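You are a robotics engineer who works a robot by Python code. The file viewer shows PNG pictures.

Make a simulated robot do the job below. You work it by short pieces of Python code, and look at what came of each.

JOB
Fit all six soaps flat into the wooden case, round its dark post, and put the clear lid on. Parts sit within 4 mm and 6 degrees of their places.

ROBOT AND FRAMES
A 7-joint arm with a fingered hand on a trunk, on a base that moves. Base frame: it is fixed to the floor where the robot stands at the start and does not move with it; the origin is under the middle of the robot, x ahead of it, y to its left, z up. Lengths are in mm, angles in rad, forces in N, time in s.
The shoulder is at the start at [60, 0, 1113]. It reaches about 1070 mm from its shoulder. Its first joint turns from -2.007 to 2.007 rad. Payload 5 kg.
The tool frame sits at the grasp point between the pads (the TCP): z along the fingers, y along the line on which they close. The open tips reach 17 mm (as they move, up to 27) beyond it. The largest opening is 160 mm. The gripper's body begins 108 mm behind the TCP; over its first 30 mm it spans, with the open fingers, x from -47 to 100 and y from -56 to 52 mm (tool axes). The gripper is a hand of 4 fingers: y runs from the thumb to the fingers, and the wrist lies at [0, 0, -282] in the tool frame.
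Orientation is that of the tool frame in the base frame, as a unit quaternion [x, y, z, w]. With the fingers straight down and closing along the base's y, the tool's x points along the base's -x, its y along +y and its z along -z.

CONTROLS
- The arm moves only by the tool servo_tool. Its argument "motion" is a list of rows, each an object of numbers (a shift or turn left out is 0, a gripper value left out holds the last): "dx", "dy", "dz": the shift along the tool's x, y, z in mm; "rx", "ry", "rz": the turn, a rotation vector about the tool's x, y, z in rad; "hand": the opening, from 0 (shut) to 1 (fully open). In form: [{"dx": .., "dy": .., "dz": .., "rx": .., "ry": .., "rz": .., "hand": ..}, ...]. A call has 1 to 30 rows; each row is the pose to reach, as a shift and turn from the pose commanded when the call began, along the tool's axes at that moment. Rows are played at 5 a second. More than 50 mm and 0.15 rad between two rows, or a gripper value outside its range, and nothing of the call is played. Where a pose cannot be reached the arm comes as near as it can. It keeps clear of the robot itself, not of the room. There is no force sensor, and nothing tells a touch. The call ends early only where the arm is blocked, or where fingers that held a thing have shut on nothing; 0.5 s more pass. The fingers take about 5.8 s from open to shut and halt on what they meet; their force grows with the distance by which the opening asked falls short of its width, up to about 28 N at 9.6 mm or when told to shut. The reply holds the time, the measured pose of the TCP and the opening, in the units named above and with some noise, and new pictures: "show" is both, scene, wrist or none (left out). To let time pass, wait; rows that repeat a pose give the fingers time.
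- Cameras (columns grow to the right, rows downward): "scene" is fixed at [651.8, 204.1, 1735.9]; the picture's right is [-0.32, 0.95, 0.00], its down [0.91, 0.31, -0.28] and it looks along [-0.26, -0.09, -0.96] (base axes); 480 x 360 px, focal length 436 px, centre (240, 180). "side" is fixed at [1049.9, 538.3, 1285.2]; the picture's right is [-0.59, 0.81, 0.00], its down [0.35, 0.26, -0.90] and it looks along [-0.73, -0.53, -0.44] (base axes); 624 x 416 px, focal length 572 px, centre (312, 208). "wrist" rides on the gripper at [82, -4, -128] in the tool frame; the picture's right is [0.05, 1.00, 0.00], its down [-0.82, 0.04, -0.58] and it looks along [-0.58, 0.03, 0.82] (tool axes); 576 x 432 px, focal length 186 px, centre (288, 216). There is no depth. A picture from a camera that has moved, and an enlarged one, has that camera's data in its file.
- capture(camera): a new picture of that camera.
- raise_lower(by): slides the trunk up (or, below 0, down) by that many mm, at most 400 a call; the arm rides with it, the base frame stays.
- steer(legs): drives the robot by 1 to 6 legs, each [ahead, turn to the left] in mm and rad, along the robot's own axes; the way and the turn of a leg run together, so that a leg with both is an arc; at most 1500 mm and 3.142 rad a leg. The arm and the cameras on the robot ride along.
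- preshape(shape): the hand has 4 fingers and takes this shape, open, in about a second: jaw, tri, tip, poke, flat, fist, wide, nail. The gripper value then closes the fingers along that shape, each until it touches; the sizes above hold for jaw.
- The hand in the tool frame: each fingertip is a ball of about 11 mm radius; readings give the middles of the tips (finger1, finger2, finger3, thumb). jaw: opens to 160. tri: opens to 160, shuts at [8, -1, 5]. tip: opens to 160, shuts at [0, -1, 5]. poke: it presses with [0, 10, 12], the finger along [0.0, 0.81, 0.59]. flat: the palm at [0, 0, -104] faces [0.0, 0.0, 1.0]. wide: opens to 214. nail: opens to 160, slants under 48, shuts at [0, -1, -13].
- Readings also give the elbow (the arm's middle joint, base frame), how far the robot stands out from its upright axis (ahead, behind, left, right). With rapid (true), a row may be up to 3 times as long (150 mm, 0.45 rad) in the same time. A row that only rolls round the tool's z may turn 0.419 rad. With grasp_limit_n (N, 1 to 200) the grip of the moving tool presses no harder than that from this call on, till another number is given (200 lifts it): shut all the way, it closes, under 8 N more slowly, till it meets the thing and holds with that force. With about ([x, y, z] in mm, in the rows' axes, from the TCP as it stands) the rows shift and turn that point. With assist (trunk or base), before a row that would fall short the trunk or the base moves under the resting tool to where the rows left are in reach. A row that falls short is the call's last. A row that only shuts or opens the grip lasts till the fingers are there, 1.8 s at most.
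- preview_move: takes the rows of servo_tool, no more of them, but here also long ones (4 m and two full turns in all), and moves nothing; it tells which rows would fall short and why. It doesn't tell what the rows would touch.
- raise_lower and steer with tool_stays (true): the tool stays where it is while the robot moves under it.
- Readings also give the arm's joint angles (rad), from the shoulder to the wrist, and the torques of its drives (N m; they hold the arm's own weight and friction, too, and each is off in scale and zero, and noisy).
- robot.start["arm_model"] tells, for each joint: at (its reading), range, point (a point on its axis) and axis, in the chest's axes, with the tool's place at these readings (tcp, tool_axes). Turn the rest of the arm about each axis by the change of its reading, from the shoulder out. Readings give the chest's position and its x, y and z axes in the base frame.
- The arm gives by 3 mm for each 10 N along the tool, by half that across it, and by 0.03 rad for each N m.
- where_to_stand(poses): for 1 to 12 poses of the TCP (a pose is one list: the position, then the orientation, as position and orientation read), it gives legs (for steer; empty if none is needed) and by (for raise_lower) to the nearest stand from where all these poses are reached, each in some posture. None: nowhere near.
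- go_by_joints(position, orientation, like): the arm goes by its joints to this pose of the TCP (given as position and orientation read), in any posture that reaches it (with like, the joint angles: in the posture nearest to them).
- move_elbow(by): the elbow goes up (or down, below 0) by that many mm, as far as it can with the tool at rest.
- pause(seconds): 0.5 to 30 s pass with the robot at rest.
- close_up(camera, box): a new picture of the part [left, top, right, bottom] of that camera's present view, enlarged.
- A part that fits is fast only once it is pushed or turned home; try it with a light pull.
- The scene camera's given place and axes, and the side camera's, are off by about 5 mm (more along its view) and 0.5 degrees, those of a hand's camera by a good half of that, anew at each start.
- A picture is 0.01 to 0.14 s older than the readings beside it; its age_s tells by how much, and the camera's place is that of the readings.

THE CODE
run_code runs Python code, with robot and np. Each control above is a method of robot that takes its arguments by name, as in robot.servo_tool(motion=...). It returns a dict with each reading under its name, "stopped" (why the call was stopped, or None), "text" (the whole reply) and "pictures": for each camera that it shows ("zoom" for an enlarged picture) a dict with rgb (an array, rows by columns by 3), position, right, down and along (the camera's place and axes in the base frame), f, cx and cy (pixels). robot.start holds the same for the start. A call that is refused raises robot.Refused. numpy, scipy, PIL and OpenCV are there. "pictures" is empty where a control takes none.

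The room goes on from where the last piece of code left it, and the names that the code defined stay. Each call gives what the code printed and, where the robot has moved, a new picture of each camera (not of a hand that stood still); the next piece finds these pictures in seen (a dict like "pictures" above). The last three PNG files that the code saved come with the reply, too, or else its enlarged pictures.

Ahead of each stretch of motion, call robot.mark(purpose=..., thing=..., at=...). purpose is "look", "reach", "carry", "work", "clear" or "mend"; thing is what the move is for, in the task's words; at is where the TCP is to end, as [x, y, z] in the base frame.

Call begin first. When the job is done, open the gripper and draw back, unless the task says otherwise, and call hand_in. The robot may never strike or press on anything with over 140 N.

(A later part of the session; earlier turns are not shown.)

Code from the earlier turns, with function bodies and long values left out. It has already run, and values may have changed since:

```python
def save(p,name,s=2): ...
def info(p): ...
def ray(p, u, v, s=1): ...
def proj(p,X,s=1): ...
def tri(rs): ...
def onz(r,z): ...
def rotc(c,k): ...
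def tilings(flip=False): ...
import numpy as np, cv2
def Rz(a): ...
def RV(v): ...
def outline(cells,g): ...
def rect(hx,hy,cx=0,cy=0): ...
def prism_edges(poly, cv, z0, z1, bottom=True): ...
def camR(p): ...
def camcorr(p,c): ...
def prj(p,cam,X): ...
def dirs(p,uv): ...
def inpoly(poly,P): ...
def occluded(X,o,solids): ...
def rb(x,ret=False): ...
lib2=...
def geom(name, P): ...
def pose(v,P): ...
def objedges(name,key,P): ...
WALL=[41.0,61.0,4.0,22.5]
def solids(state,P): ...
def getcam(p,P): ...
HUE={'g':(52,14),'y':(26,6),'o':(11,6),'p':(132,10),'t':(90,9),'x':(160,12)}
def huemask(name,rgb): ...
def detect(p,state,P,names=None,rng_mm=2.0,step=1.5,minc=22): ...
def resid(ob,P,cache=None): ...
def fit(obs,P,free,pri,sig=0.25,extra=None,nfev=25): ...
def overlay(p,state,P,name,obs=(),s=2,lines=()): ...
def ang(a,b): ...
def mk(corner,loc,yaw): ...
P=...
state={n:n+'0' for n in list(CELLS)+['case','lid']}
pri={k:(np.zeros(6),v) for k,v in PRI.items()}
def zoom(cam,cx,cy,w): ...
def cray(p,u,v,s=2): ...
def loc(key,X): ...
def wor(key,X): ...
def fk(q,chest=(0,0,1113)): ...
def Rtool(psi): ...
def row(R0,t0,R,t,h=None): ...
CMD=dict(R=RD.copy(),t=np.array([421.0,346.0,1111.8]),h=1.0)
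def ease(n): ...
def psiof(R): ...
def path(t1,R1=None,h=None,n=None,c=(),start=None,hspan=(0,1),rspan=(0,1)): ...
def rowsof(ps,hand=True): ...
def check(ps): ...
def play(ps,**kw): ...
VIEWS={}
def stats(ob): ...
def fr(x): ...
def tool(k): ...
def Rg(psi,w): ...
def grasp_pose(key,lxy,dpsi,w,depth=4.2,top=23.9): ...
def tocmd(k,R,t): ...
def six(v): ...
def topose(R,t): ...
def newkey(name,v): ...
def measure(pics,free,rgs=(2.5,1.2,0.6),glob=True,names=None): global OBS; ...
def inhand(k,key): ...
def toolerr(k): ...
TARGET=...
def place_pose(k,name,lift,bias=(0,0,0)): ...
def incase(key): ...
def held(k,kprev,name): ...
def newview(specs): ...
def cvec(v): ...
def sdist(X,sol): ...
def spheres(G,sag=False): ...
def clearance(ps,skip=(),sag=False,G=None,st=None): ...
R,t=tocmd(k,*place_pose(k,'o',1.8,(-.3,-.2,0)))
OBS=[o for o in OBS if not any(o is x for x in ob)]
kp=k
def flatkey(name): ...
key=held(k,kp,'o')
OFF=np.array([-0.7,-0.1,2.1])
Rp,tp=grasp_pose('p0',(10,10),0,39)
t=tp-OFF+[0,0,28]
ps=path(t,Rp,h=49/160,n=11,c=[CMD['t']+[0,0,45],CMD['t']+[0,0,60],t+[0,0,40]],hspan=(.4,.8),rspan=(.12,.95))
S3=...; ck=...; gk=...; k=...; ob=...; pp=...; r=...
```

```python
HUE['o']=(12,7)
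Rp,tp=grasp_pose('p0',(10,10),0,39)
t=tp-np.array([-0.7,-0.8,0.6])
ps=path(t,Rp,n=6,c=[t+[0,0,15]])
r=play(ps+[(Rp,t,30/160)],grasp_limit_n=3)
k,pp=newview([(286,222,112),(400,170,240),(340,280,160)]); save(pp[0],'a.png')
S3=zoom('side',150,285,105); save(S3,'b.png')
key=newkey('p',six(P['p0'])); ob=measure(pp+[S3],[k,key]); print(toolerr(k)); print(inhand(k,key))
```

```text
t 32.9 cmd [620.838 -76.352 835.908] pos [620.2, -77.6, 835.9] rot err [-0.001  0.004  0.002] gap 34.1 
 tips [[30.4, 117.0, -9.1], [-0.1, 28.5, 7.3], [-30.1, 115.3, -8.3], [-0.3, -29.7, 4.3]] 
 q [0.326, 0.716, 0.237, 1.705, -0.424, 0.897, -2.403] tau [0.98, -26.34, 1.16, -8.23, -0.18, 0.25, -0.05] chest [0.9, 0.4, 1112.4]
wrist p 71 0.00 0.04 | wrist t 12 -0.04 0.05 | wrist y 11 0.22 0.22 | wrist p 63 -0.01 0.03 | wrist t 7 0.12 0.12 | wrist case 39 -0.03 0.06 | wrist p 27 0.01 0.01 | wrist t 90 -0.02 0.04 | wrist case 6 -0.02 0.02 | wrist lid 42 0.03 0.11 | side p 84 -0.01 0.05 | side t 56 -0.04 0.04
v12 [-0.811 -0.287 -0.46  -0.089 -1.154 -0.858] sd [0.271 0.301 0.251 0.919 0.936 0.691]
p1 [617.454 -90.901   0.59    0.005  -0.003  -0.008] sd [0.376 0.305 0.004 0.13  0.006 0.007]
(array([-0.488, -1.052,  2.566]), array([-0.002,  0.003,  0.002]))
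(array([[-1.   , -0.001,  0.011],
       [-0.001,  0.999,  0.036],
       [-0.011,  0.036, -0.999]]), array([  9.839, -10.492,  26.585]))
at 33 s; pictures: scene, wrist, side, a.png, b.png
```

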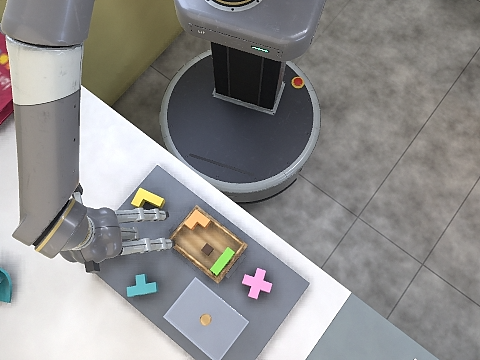

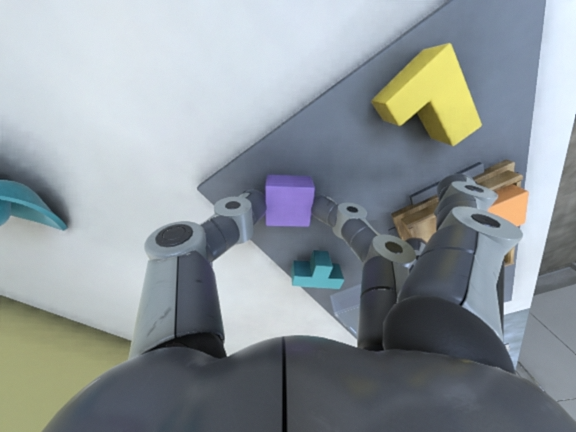

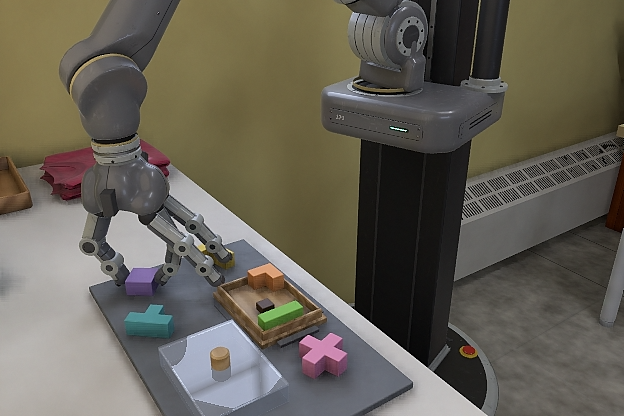

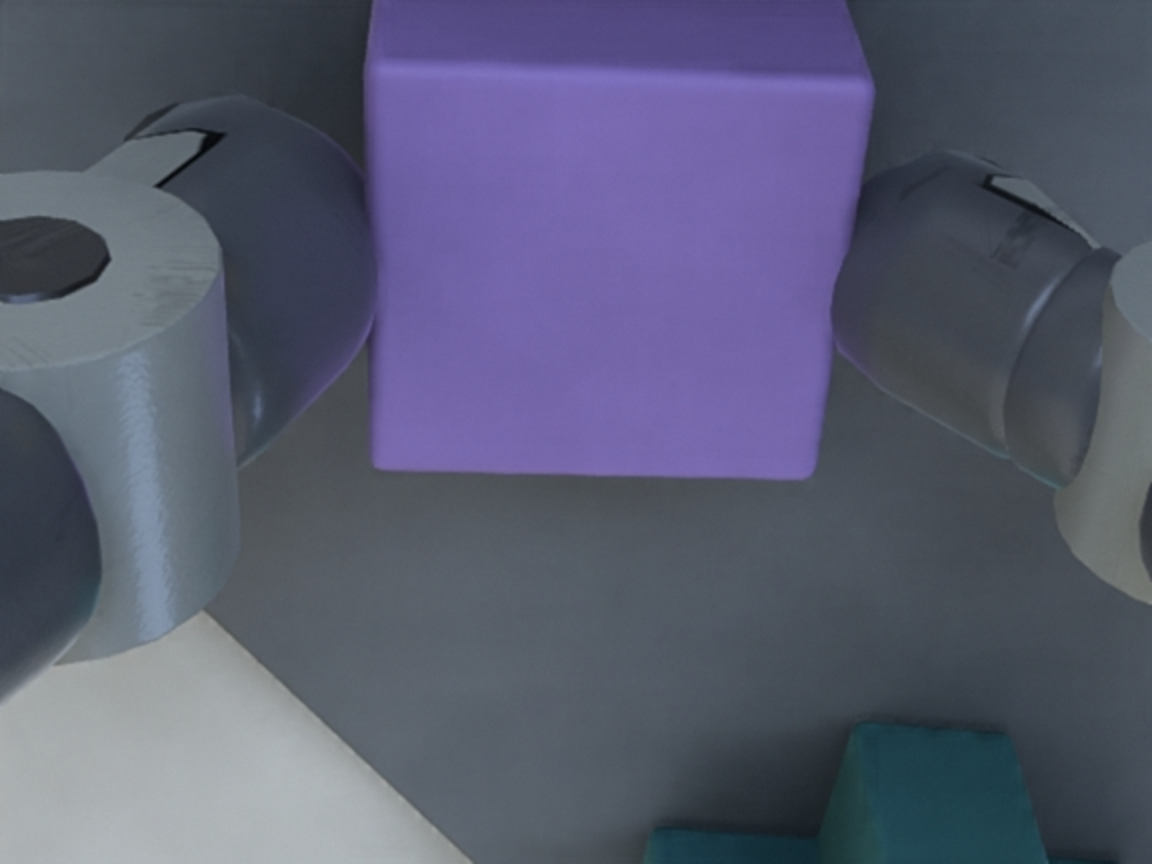

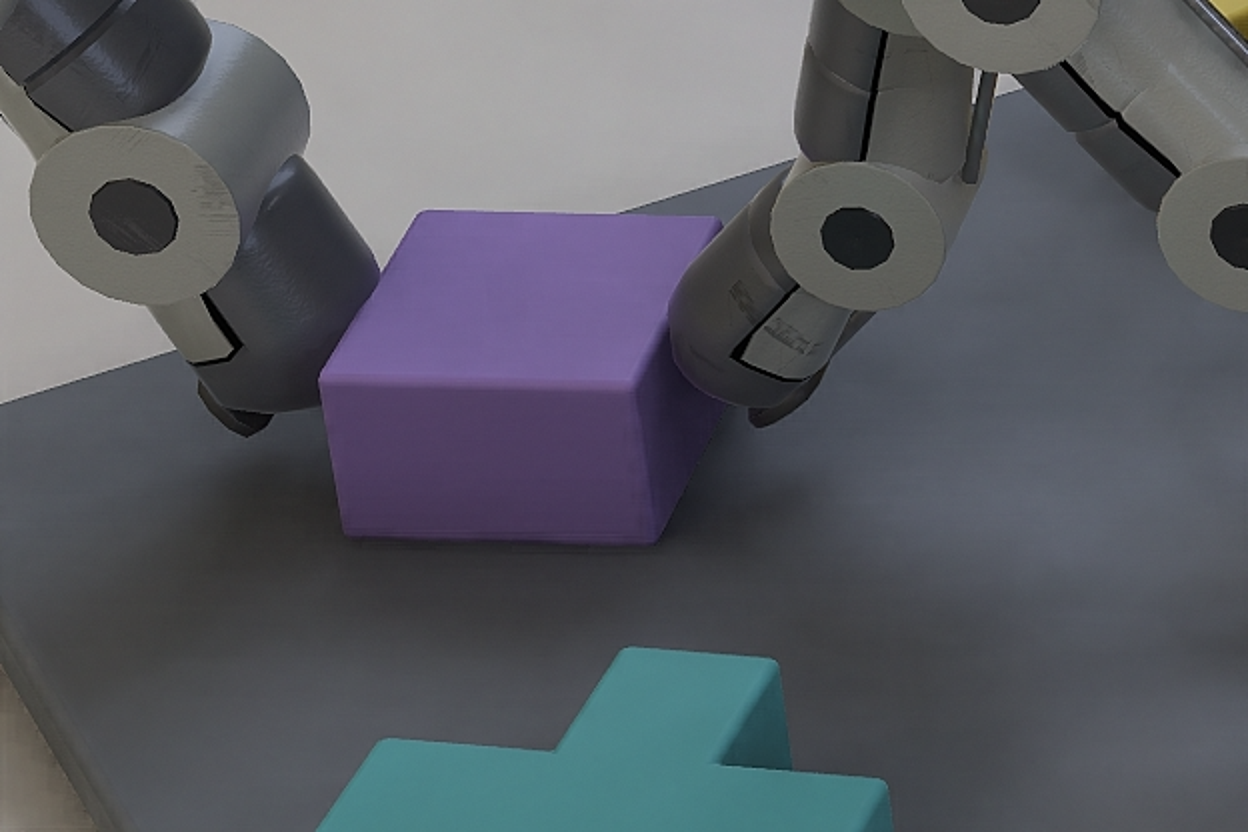

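```python
R,t=tocmd(k,*place_pose(k,'p',17,(2.5,0,0))); print(t,psiof(R))
ps=path(t,R,n=13,c=[CMD['t']+[0,0,30],CMD['t']+[0,0,60],t+[0,0,30],t+[0,0,18]],rspan=(.1,.9))
clearance([(a,b+OFF,c) for a,b,c in ps],skip=['p'],sag=True,G=35)
robot.mark(purpose='carry',thing='purple soap',at=[float(t[0]-2),float(t[1]+1),float(t[2]-15)])
if check(ps):
    r=play(ps); kp=k
    k,pp=newview([(286,205,112),(330,170,200),(150,150,240),(250,280,200)]); save(pp[1],'a.png')
    S3=zoom('side',272,295,150); save(S3,'b.png')
    key=held(k,kp,'p'); ob=measure(pp+[S3],[k,key]); print(toolerr(k)); print(inhand(k,key)); print('in case',incase(key))
```

```text
[559.96   59.701 860.851] -0.3426122268315476
clearance {'g': (6.2, 'spare', 12), 'y': (18.1, 'spare', 0), 'o': (15.7, 'thu', 12), 'case': (5.4, 'spare', 0), 'lid': (14.4, 'spare', 12)}
rows 13 max step 28.51646279632338 max turn 0.11935232948542547
every row is in reach
t 35.8 cmd [559.96   59.701 860.851] pos [559.1, 60.3, 860.3] rot err [-0.     0.005 -0.001] gap 33.9 
 tips [[29.6, 110.2, -3.8], [-0.1, 28.5, 7.3], [-30.3, 111.3, -4.8], [-0.3, -29.7, 4.3]] 
 q [-0.028, 0.527, 0.086, 1.955, -0.209, 0.763, -1.314] tau [1.59, -23.36, 0.35, -7.8, -0.04, -0.01, -0.08] chest [0.9, 0.5, 1112.4]
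wrist o 10 -0.01 0.11 | wrist p 93 0.03 0.04 | wrist case 39 0.01 0.03 | wrist g 104 0.01 0.02 | wrist o 10 -0.09 0.09 | wrist p 96 0.03 0.06 | wrist case 129 0.02 0.08 | wrist y 29 0.11 0.69 | wrist p 25 0.04 0.11 | wrist case 59 0.02 0.07 | wrist p 41 0.00 0.02 | wrist t 115 -0.07 0.11 | wrist lid 19 0.18 0.18 | side g 39 0.02 0.06 | side o 37 -0.02 0.03 | side p 48 0.01 0.06 | side x 45 -0.00 0.02 | side case 53 0.02 0.08 | side lid 67 0.03 0.08
v13 [-0.696 -0.326 -0.728 -1.306 -1.473  0.036] sd [0.295 0.266 0.218 0.789 0.931 0.654]
p2 [546.465  53.661  -0.342  23.838  -0.011   0.003] sd [0.314 0.262 0.003 0.257 0.006 0.014]
(array([-0.696, -0.216,  1.851]), array([-0.001,  0.003,  0.001]))
(array([[-1.   , -0.   ,  0.007],
       [ 0.   ,  0.999,  0.045],
       [-0.007,  0.045, -0.999]]), array([  9.842, -10.695,  26.663]))
in case [ 1.825  0.503 -0.002 15.838 -0.011  0.003]
at 36 s; pictures: scene, wrist, side, a.png, b.png
```

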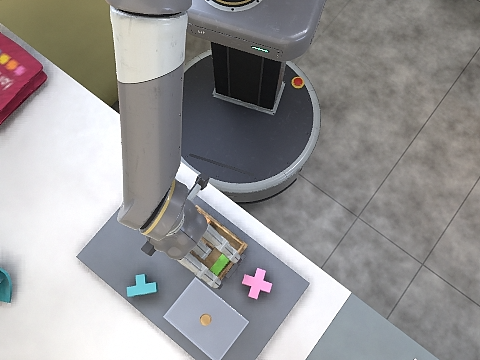

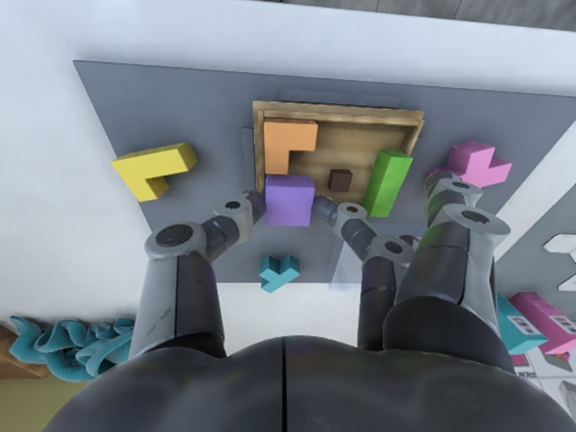

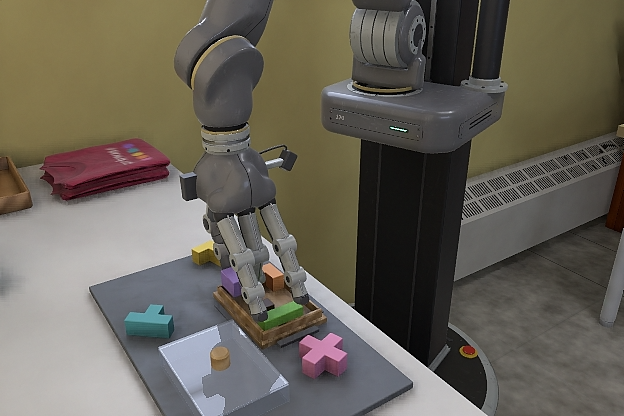

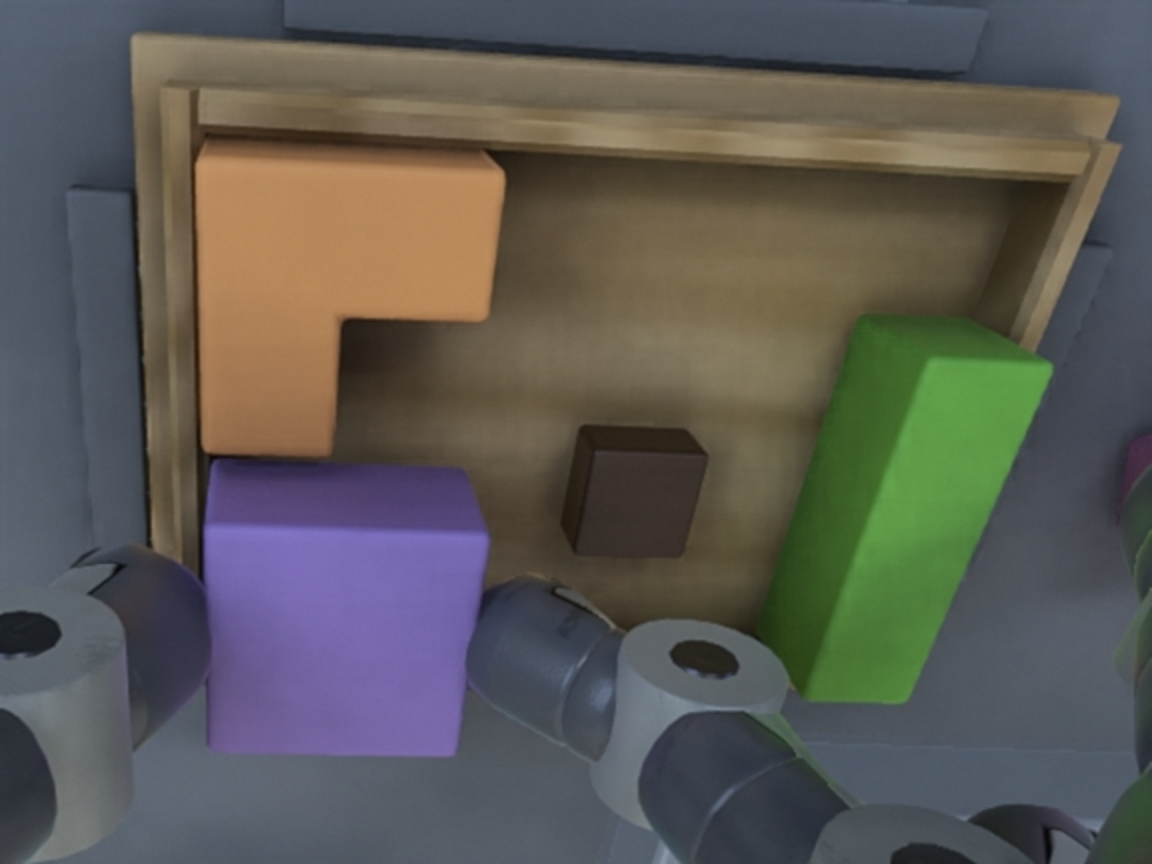

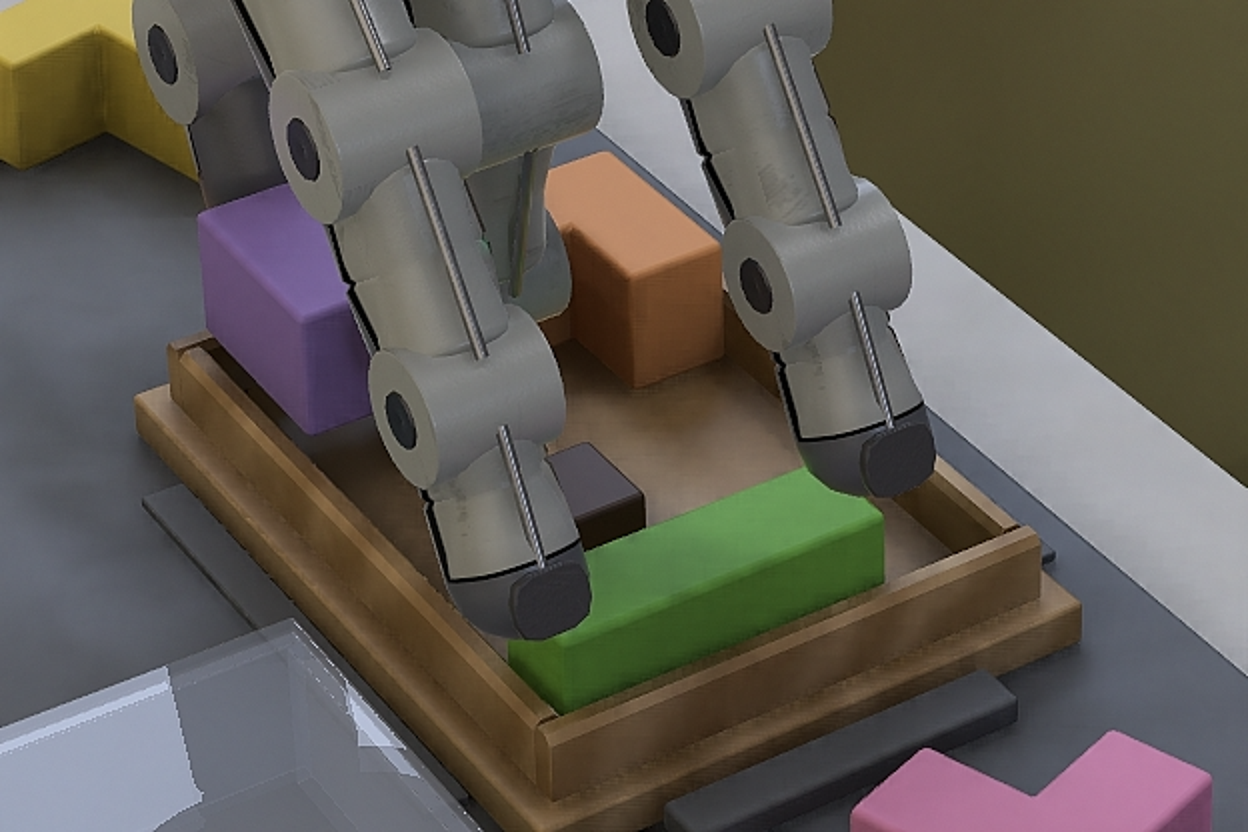

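```python
lib2=lib2.replace("ks=ks[huemask(name,prof[ks-10])&~huemask(name,prof[ks+14])]","ks=ks[huemask(name,prof[ks-10])&((name=='o')|~huemask(name,prof[ks+14]))]")
_W=list(WALL);_H=dict(HUE); exec(lib2); WALL[:]=_W; HUE.update(_H)
OBS=[o for o in OBS if not (o['name']=='y' and o['p'].get('view') in('v11','v12','v13'))]
ykey=state.pop('y')
R,t=tocmd(k,*place_pose(k,'p',1.0,(.4,-.3,0))); print(t-CMD['t'])
ps=path(t,R,n=7,c=[t+[0,0,15],t+[0,0,15],t+[0,0,12],t+[0,0,6]])
r=play(ps); kp=k
k,pp=newview([(286,205,112),(330,160,220),(250,280,200)]); save(pp[1],'a.png')
S3=zoom('side',272,295,150); save(S3,'b.png')
ck=newkey('case',P[state['case']]); gk=flatkey('g'); ok_=flatkey('o')
key=held(k,kp,'p'); ob=measure(pp+[S3],[k,key,ck,gk,ok_]); print(toolerr(k)); print(inhand(k,key))
for n in 'gop': print(n,incase(state[n]))
```

```text
[ -1.804  -0.517 -14.697]
t 37.5 cmd [558.155  59.184 846.154] pos [560.0, 59.8, 845.8] rot err [ 0.002  0.005 -0.001] gap 33.9 
 tips [[29.6, 110.2, -3.8], [-0.1, 28.5, 7.3], [-30.3, 111.3, -4.8], [-0.3, -29.7, 4.3]] 
 q [-0.014, 0.552, 0.094, 1.963, -0.192, 0.717, -1.316] tau [1.62, -23.65, 0.57, -7.61, 0.03, -0.18, -0.11] chest [0.8, 0.4, 1112.3]
wrist o 26 0.05 0.06 | wrist p 59 0.00 0.04 | wrist case 37 0.02 0.04 | wrist g 103 0.02 0.03 | wrist o 78 0.03 0.04 | wrist p 58 -0.00 0.04 | wrist case 122 0.01 0.07 | wrist p 39 -0.01 0.04 | wrist t 112 -0.05 0.07 | wrist lid 17 0.10 0.10 | side g 29 -0.00 0.03 | side o 29 -0.09 0.11 | side p 21 0.00 0.01 | side x 45 -0.00 0.02 | side case 50 -0.01 0.06 | side lid 67 0.07 0.07
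v14 [-0.623  0.222  1.381  0.071 -0.945 -0.049] sd [0.3   0.256 0.223 0.789 0.968 0.786]
p3 [546.482  53.796  -0.337   9.639   0.005  -0.108] sd [0.401 0.3   0.006 0.328 0.01  0.018]
case3 [552.333 104.29   -0.336] sd [0.251 0.243 0.002]
g7 [578.596 148.913   1.234   8.018  -0.      0.   ] sd [0.27  0.239 0.005 0.077 0.001 0.001]
o8 [506.288  66.823  -0.337   7.956  -0.      0.   ] sd [0.266 0.276 0.005 0.085 0.001 0.001]
(array([0.591, 0.232, 3.   ]), array([-0.   ,  0.003,  0.002]))
(array([[-0.993,  0.002,  0.115],
       [ 0.007,  0.999,  0.041],
       [-0.114,  0.042, -0.993]]), array([  9.508, -10.613,  26.595]))
g [ 0.095  0.785 -0.001  0.018 -0.    -0.   ]
o [-1.13  -0.546 -0.001 -0.044 -0.     0.   ]
p [ 1.112  0.398 -0.001  1.639  0.005 -0.108]
at 38 s; pictures: scene, wrist, side, a.png, b.png
```

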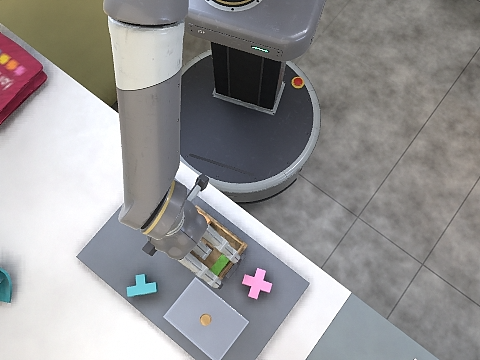

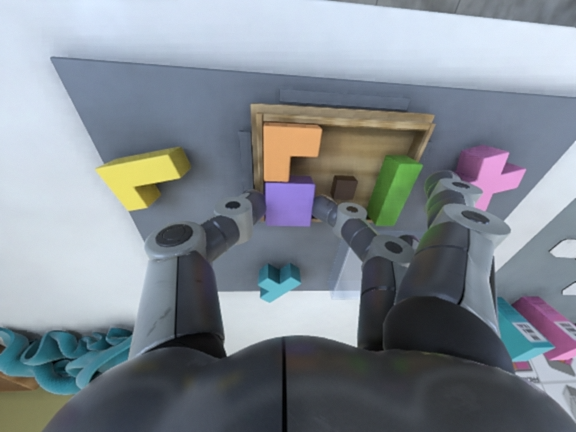

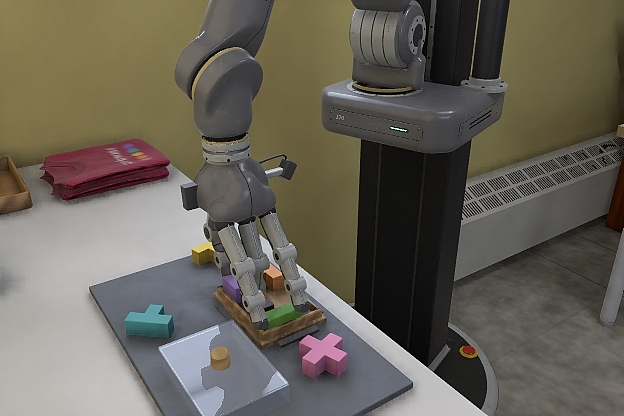

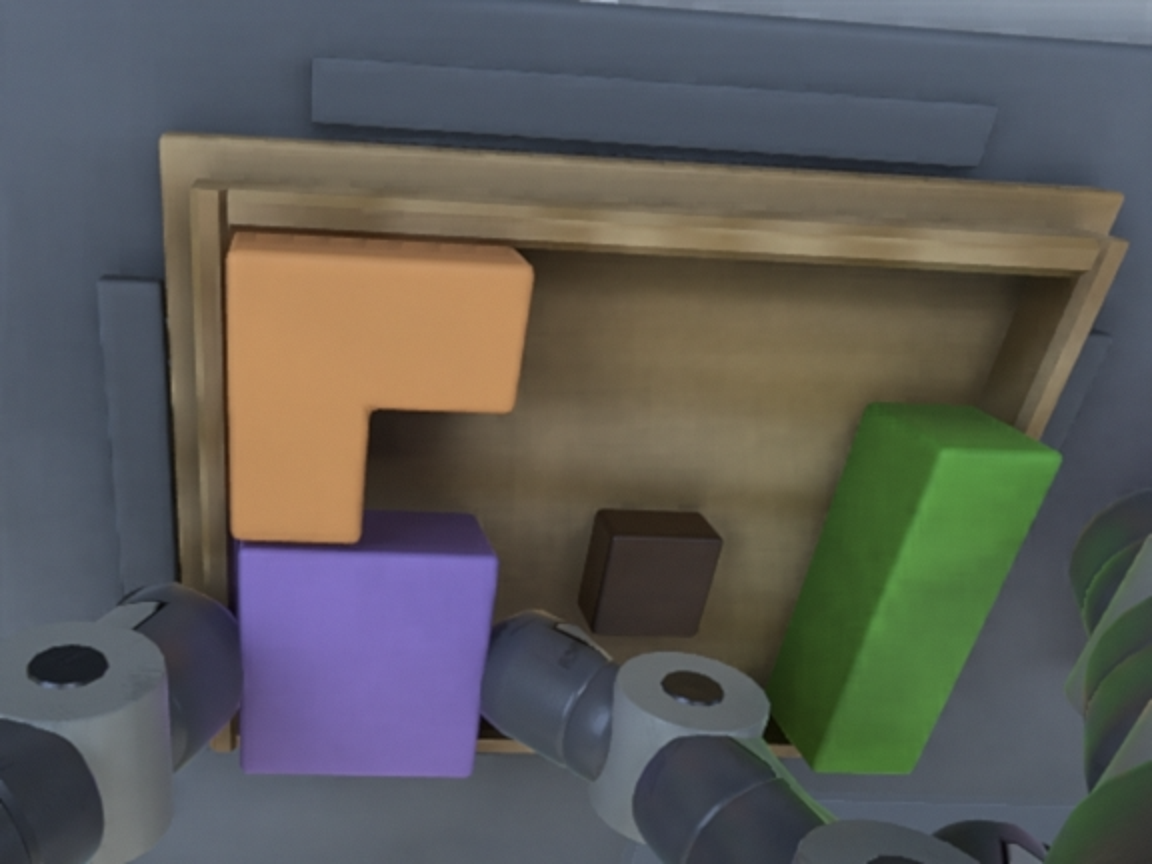

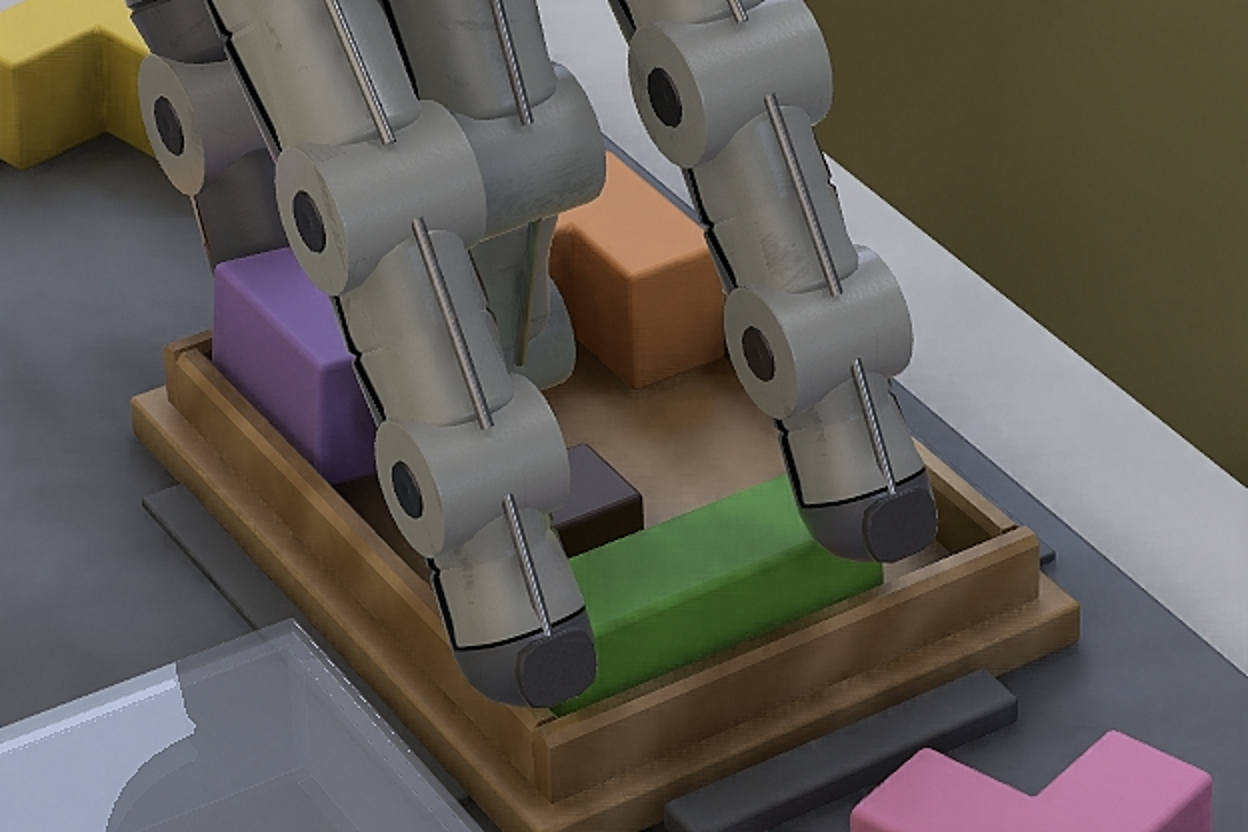

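```python
OBS=[o for o in OBS if not any(o is x for x in ob)]
S4=zoom('side',240,290,105)
overlay(pp[0],state,P,'a.png',ob); overlay(S4,state,P,'b.png',ob); save(VIEWS['v13']['pics'][0],'c.png')
```

```text
at 38 s; pictures: a.png, b.png, c.png
```

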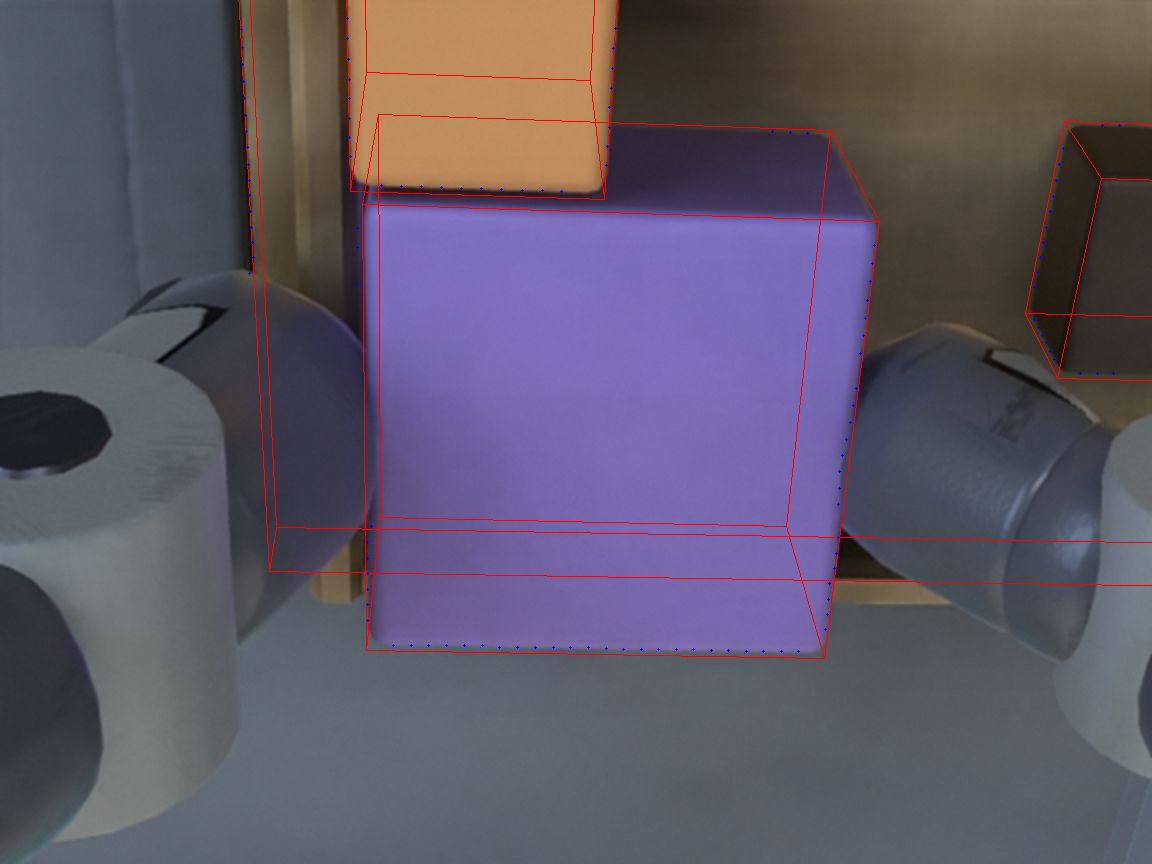

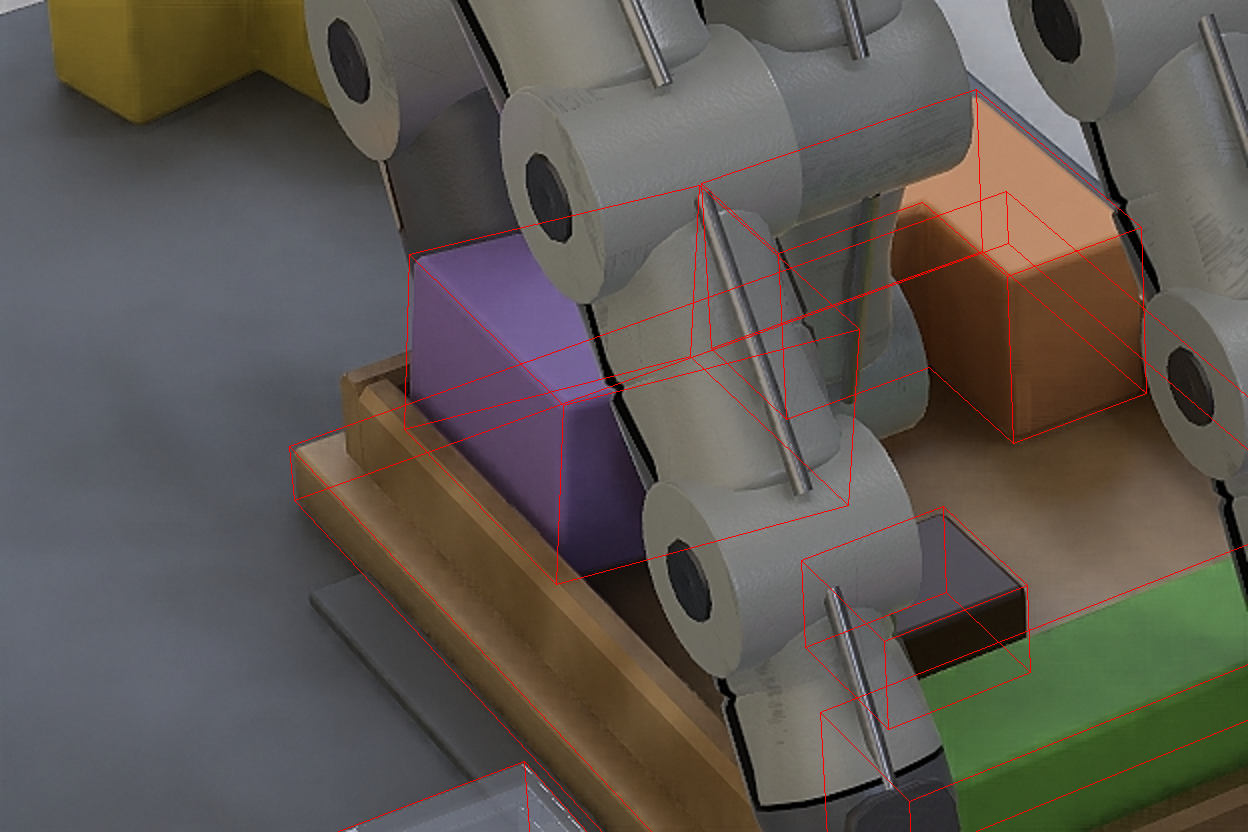

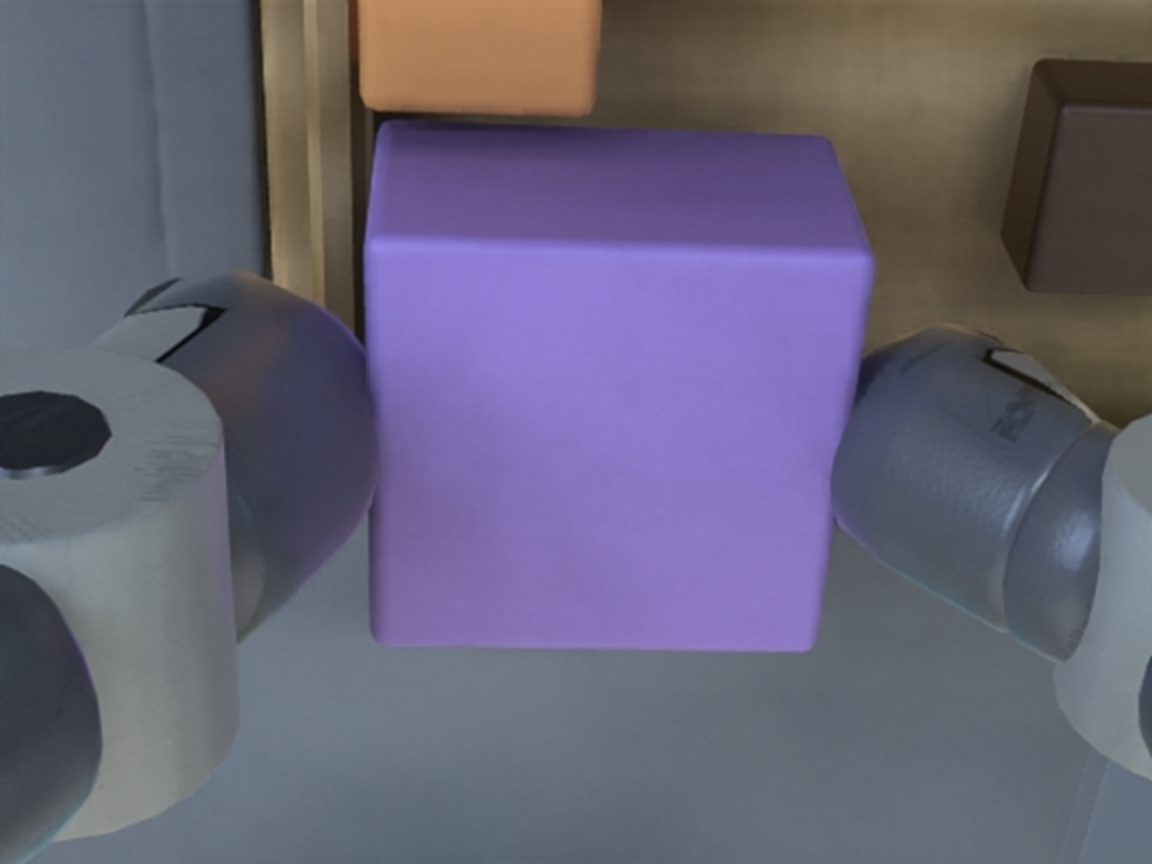

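```python
t=CMD['t']+cvec([-0.6,-0.8,-0.3])
robot.mark(purpose='clear',thing='purple soap',at=[float(x) for x in t])
r=play([(CMD['R'],t,CMD['h']),(CMD['R'],t,46/160)]); kp=k
k,pp=newview([(286,205,112),(330,160,220),(250,280,200)]); save(pp[1],'a.png')
S3=zoom('side',272,295,150); save(S3,'b.png')
ck=newkey('case',P[state['case']]); gk=flatkey('g'); ok_=flatkey('o')
v=P[state['p']].copy(); v[3:]=[8.3,0,-0.03]; key=newkey('p',v); ob=measure(pp+[S3],[k,key,ck,gk,ok_],glob=False); print(toolerr(k))
for n in 'gop': print(n,incase(state[n]))
```

```text
t 39.0 cmd [557.325  58.626 845.854] pos [559.0, 59.9, 845.8] rot err [ 0.002  0.005 -0.001] gap 45.6 
 tips [[29.9, 122.6, -13.8], [-0.5, 34.9, 6.1], [-30.3, 124.8, -14.2], [0.1, -36.2, 5.0]] 
 q [-0.014, 0.55, 0.096, 1.967, -0.19, 0.714, -1.314] tau [0.68, -22.85, 0.7, -7.52, -0.09, 0.0, 0.02] chest [0.9, 0.5, 1112.4]
wrist o 26 0.05 0.06 | wrist p 83 0.00 0.03 | wrist case 42 0.02 0.04 | wrist g 93 0.01 0.02 | wrist o 77 0.02 0.03 | wrist p 87 -0.00 0.04 | wrist x 6 0.01 0.02 | wrist case 129 0.01 0.05 | wrist p 43 0.01 0.03 | wrist t 113 -0.05 0.07 | wrist case 3 -0.03 0.03 | wrist lid 18 0.09 0.09 | side g 34 0.00 0.03 | side o 33 -0.03 0.04 | side p 15 0.01 0.03 | side x 45 -0.00 0.02 | side case 49 -0.01 0.08 | side lid 67 0.07 0.07
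v15 [-0.014  0.351  0.997  0.076 -1.853 -0.53 ] sd [0.347 0.235 0.136 0.991 1.529 0.901]
p4 [544.434  54.255  -0.337   7.841   0.003  -0.008] sd [0.307 0.17  0.005 0.379 0.008 0.02 ]
case4 [552.371 104.274  -0.336] sd [0.11  0.114 0.001]
g8 [578.658 148.86    1.234   7.995  -0.      0.   ] sd [0.154 0.106 0.005 0.077 0.001 0.001]
o9 [506.387  66.834  -0.338   7.982  -0.      0.   ] sd [0.121 0.176 0.005 0.085 0.001 0.001]
(array([0.746, 0.68 , 3.31 ]), array([-0.001,  0.003,  0.001]))
g [ 0.12   0.758 -0.001 -0.005 -0.    -0.   ]
o [-1.072 -0.506 -0.002 -0.018 -0.     0.   ]
p [-1.006  0.16  -0.001 -0.159  0.003 -0.008]
at 39 s; pictures: scene, wrist, side, a.png, b.png
```

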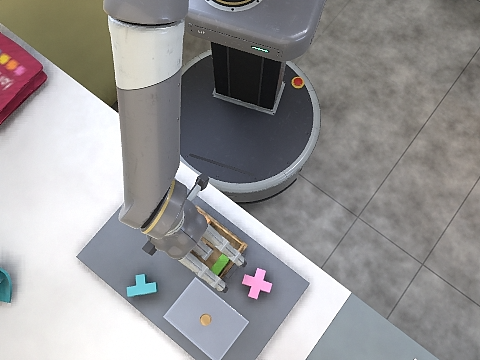

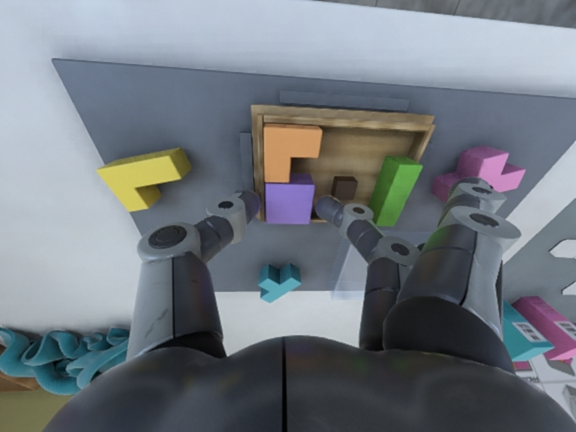

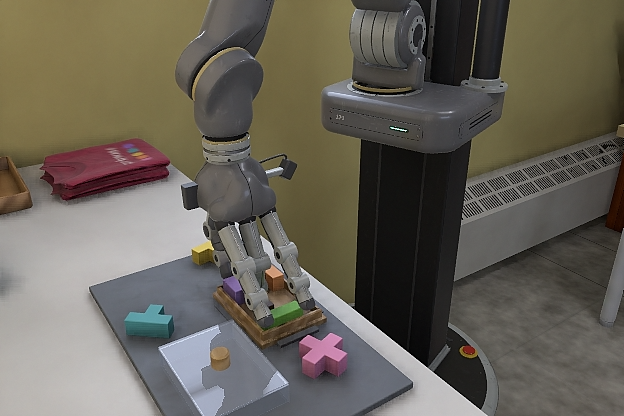

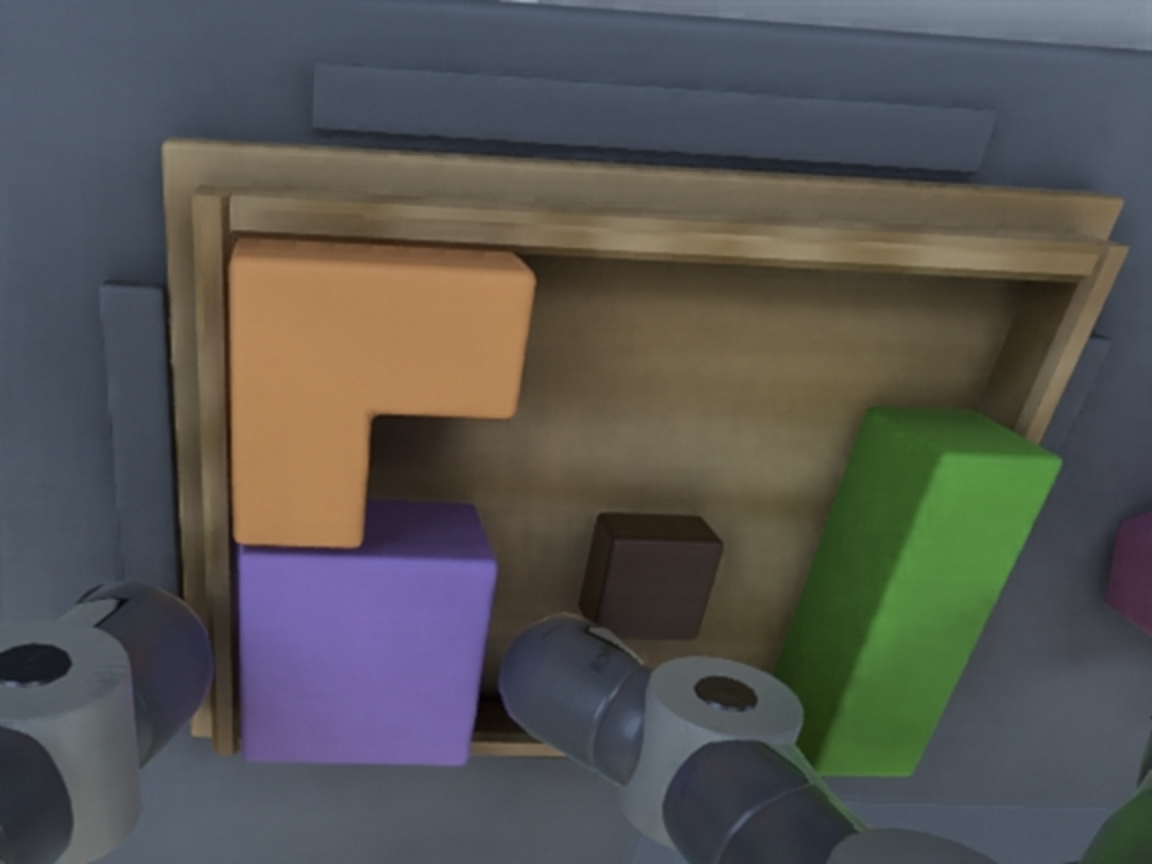

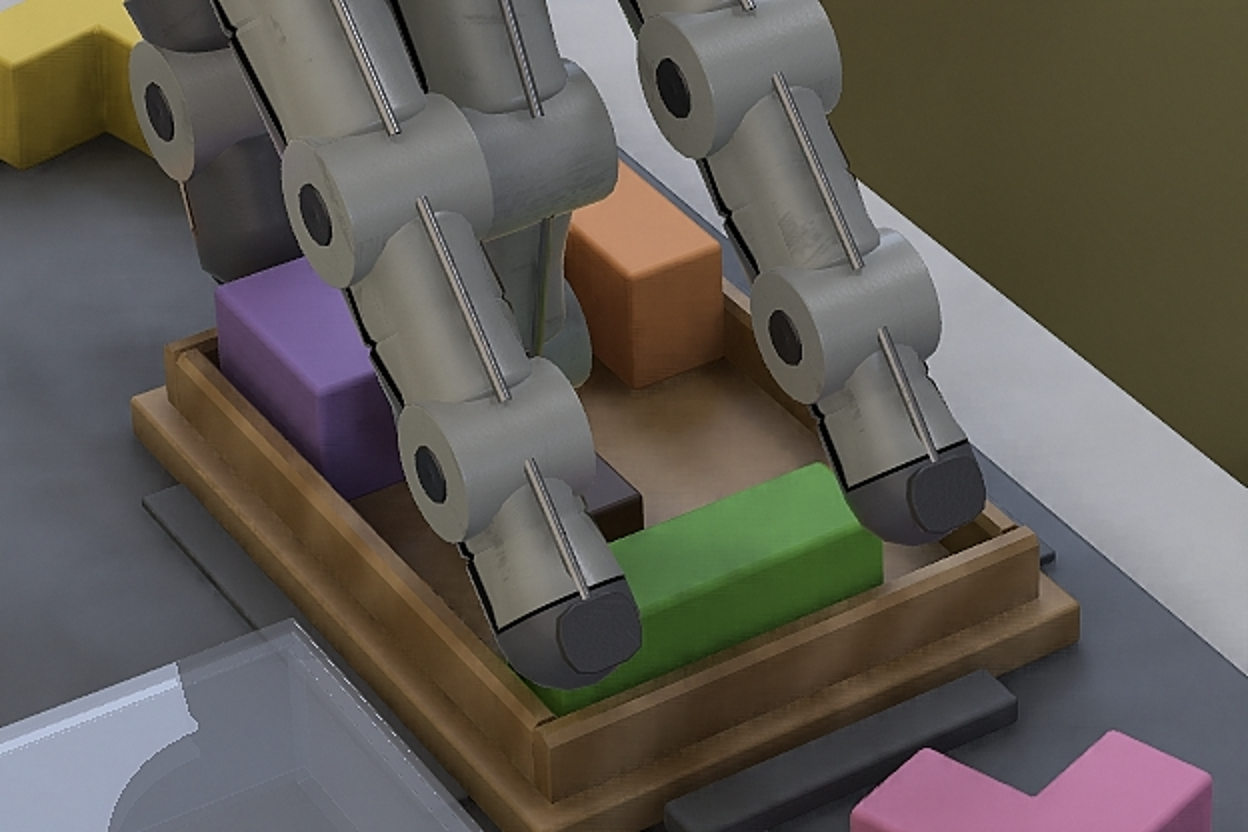

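```python
TARGET['x']=(-10,-10,-np.pi/2)
state['y']=ykey
OFF=np.array([-0.4,-0.1,2.0])
Rp,tp=grasp_pose('x0',(-2.2,0),0,59,depth=3.6)
clearance([(Rp,tp,69/160)],sag=True)
t=tp-OFF+[0,0,28]
ps=path(t,Rp,h=69/160,n=11,c=[CMD['t']+[0,0,45],CMD['t']+[0,0,70],t+[0,0,50]],hspan=(.27,.8),rspan=(.12,.95))
clearance([(a,b+OFF,c) for a,b,c in ps],sag=False)
state.pop('y')
if check(ps):
    robot.mark(purpose='reach',thing='pink soap',at=[float(x) for x in tp])
    r=play(ps)
    k,pp=newview([(286,200,128),(180,150,200),(220,280,160)]); save(pp[0],'a.png')
    S3=zoom('side',255,290,150); save(S3,'b.png'); B5=zoom('scene',185,225,140); 
    ck=newkey('case',P[state['case']]); fk_=[flatkey(n) for n in 'gop']
    ob=measure(pp+[S3,B5],[k,ck]+fk_); print(toolerr(k))
    for n in 'gop': print(n,incase(state[n]))
    yk=newkey('y',P['y0']); ob=measure([S3,B5],[yk],rgs=(4,2,1,.6),names=['y']); print(P['y0']); overlay(B5,state,P,'c.png',ob)
```

```text
clearance {'g': (5.1, 'thu', 0), 'x': (4.7, 'thu', 0), 'case': (-2.9, 'thunail', 0)}
clearance {'g': (15.8, 'thunail', 10), 'o': (14.4, 'thu', 0), 'p': (1.8, 'fin', 0), 'x': (17.2, 'thu', 10), 'case': (0.7, 'finnail', 0)}
rows 11 max step 37.13991822155135 max turn 0.048650471296540335
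every row is in reach
t 41.6 cmd [595.689 230.147 864.343] pos [594.3, 230.6, 864.6] rot err [-0.001  0.004 -0.004] gap 68.8 
 tips [[30.3, 124.3, -14.4], [-0.1, 45.0, 6.6], [-30.4, 123.0, -13.2], [-0.1, -46.8, 4.6]] 
 q [-0.279, 0.677, 0.157, 1.67, -0.351, 0.929, -1.332] tau [1.65, -27.32, 1.41, -8.46, -0.01, -0.02, -0.06] chest [0.9, 0.5, 1112.3]
wrist x 149 0.01 0.05 | wrist lid 9 0.26 0.26 | wrist g 67 0.01 0.03 | wrist o 4 0.13 0.13 | wrist p 46 0.06 0.07 | wrist x 55 0.03 0.05 | wrist case 78 0.02 0.03 | wrist lid 3 0.01 0.01 | wrist lid 97 0.02 0.04 | side g 25 0.02 0.04 | side o 15 -0.02 0.02 | side p 56 0.01 0.02 | side x 16 0.01 0.02 | side case 66 0.03 0.05 | side lid 73 -0.04 0.04 | scene g 57 -0.05 0.06 | scene o 82 -0.00 0.04 | scene p 102 -0.06 0.07 | scene t 5 -0.00 0.01 | scene case 229 0.00 0.04
v16 [ 0.257  1.325 -0.781 -0.147 -1.695  0.646] sd [0.234 0.213 0.189 0.812 0.893 0.616]
case5 [552.259 104.192  -0.337] sd [0.244 0.232 0.001]
g9 [578.593 148.844   1.232   8.017   0.     -0.   ] sd [0.244 0.229 0.004 0.085 0.001 0.001]
o10 [506.444  66.679  -0.338   7.992   0.      0.   ] sd [0.277 0.268 0.006 0.089 0.001 0.001]
p5 [544.318  54.231  -0.342   7.973  -0.      0.   ] sd [0.264 0.254 0.004 0.076 0.001 0.001]
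(array([-0.911,  0.072,  1.979]), array([-0.002,  0.003,  0.   ]))
g [ 0.096  0.846 -0.002  0.017  0.     0.   ]
o [-0.842 -0.547 -0.001 -0.008  0.     0.   ]
p [-0.982  0.223 -0.005 -0.027 -0.     0.   ]
side y 134 -0.02 0.03 | scene y 129 0.01 0.03
y1 [497.448 -62.746  -0.113] sd [0.319 0.279 0.003]
[496.06  -60.908  -0.052]
at 42 s; pictures: scene, wrist, side, a.png, b.png, c.png
```

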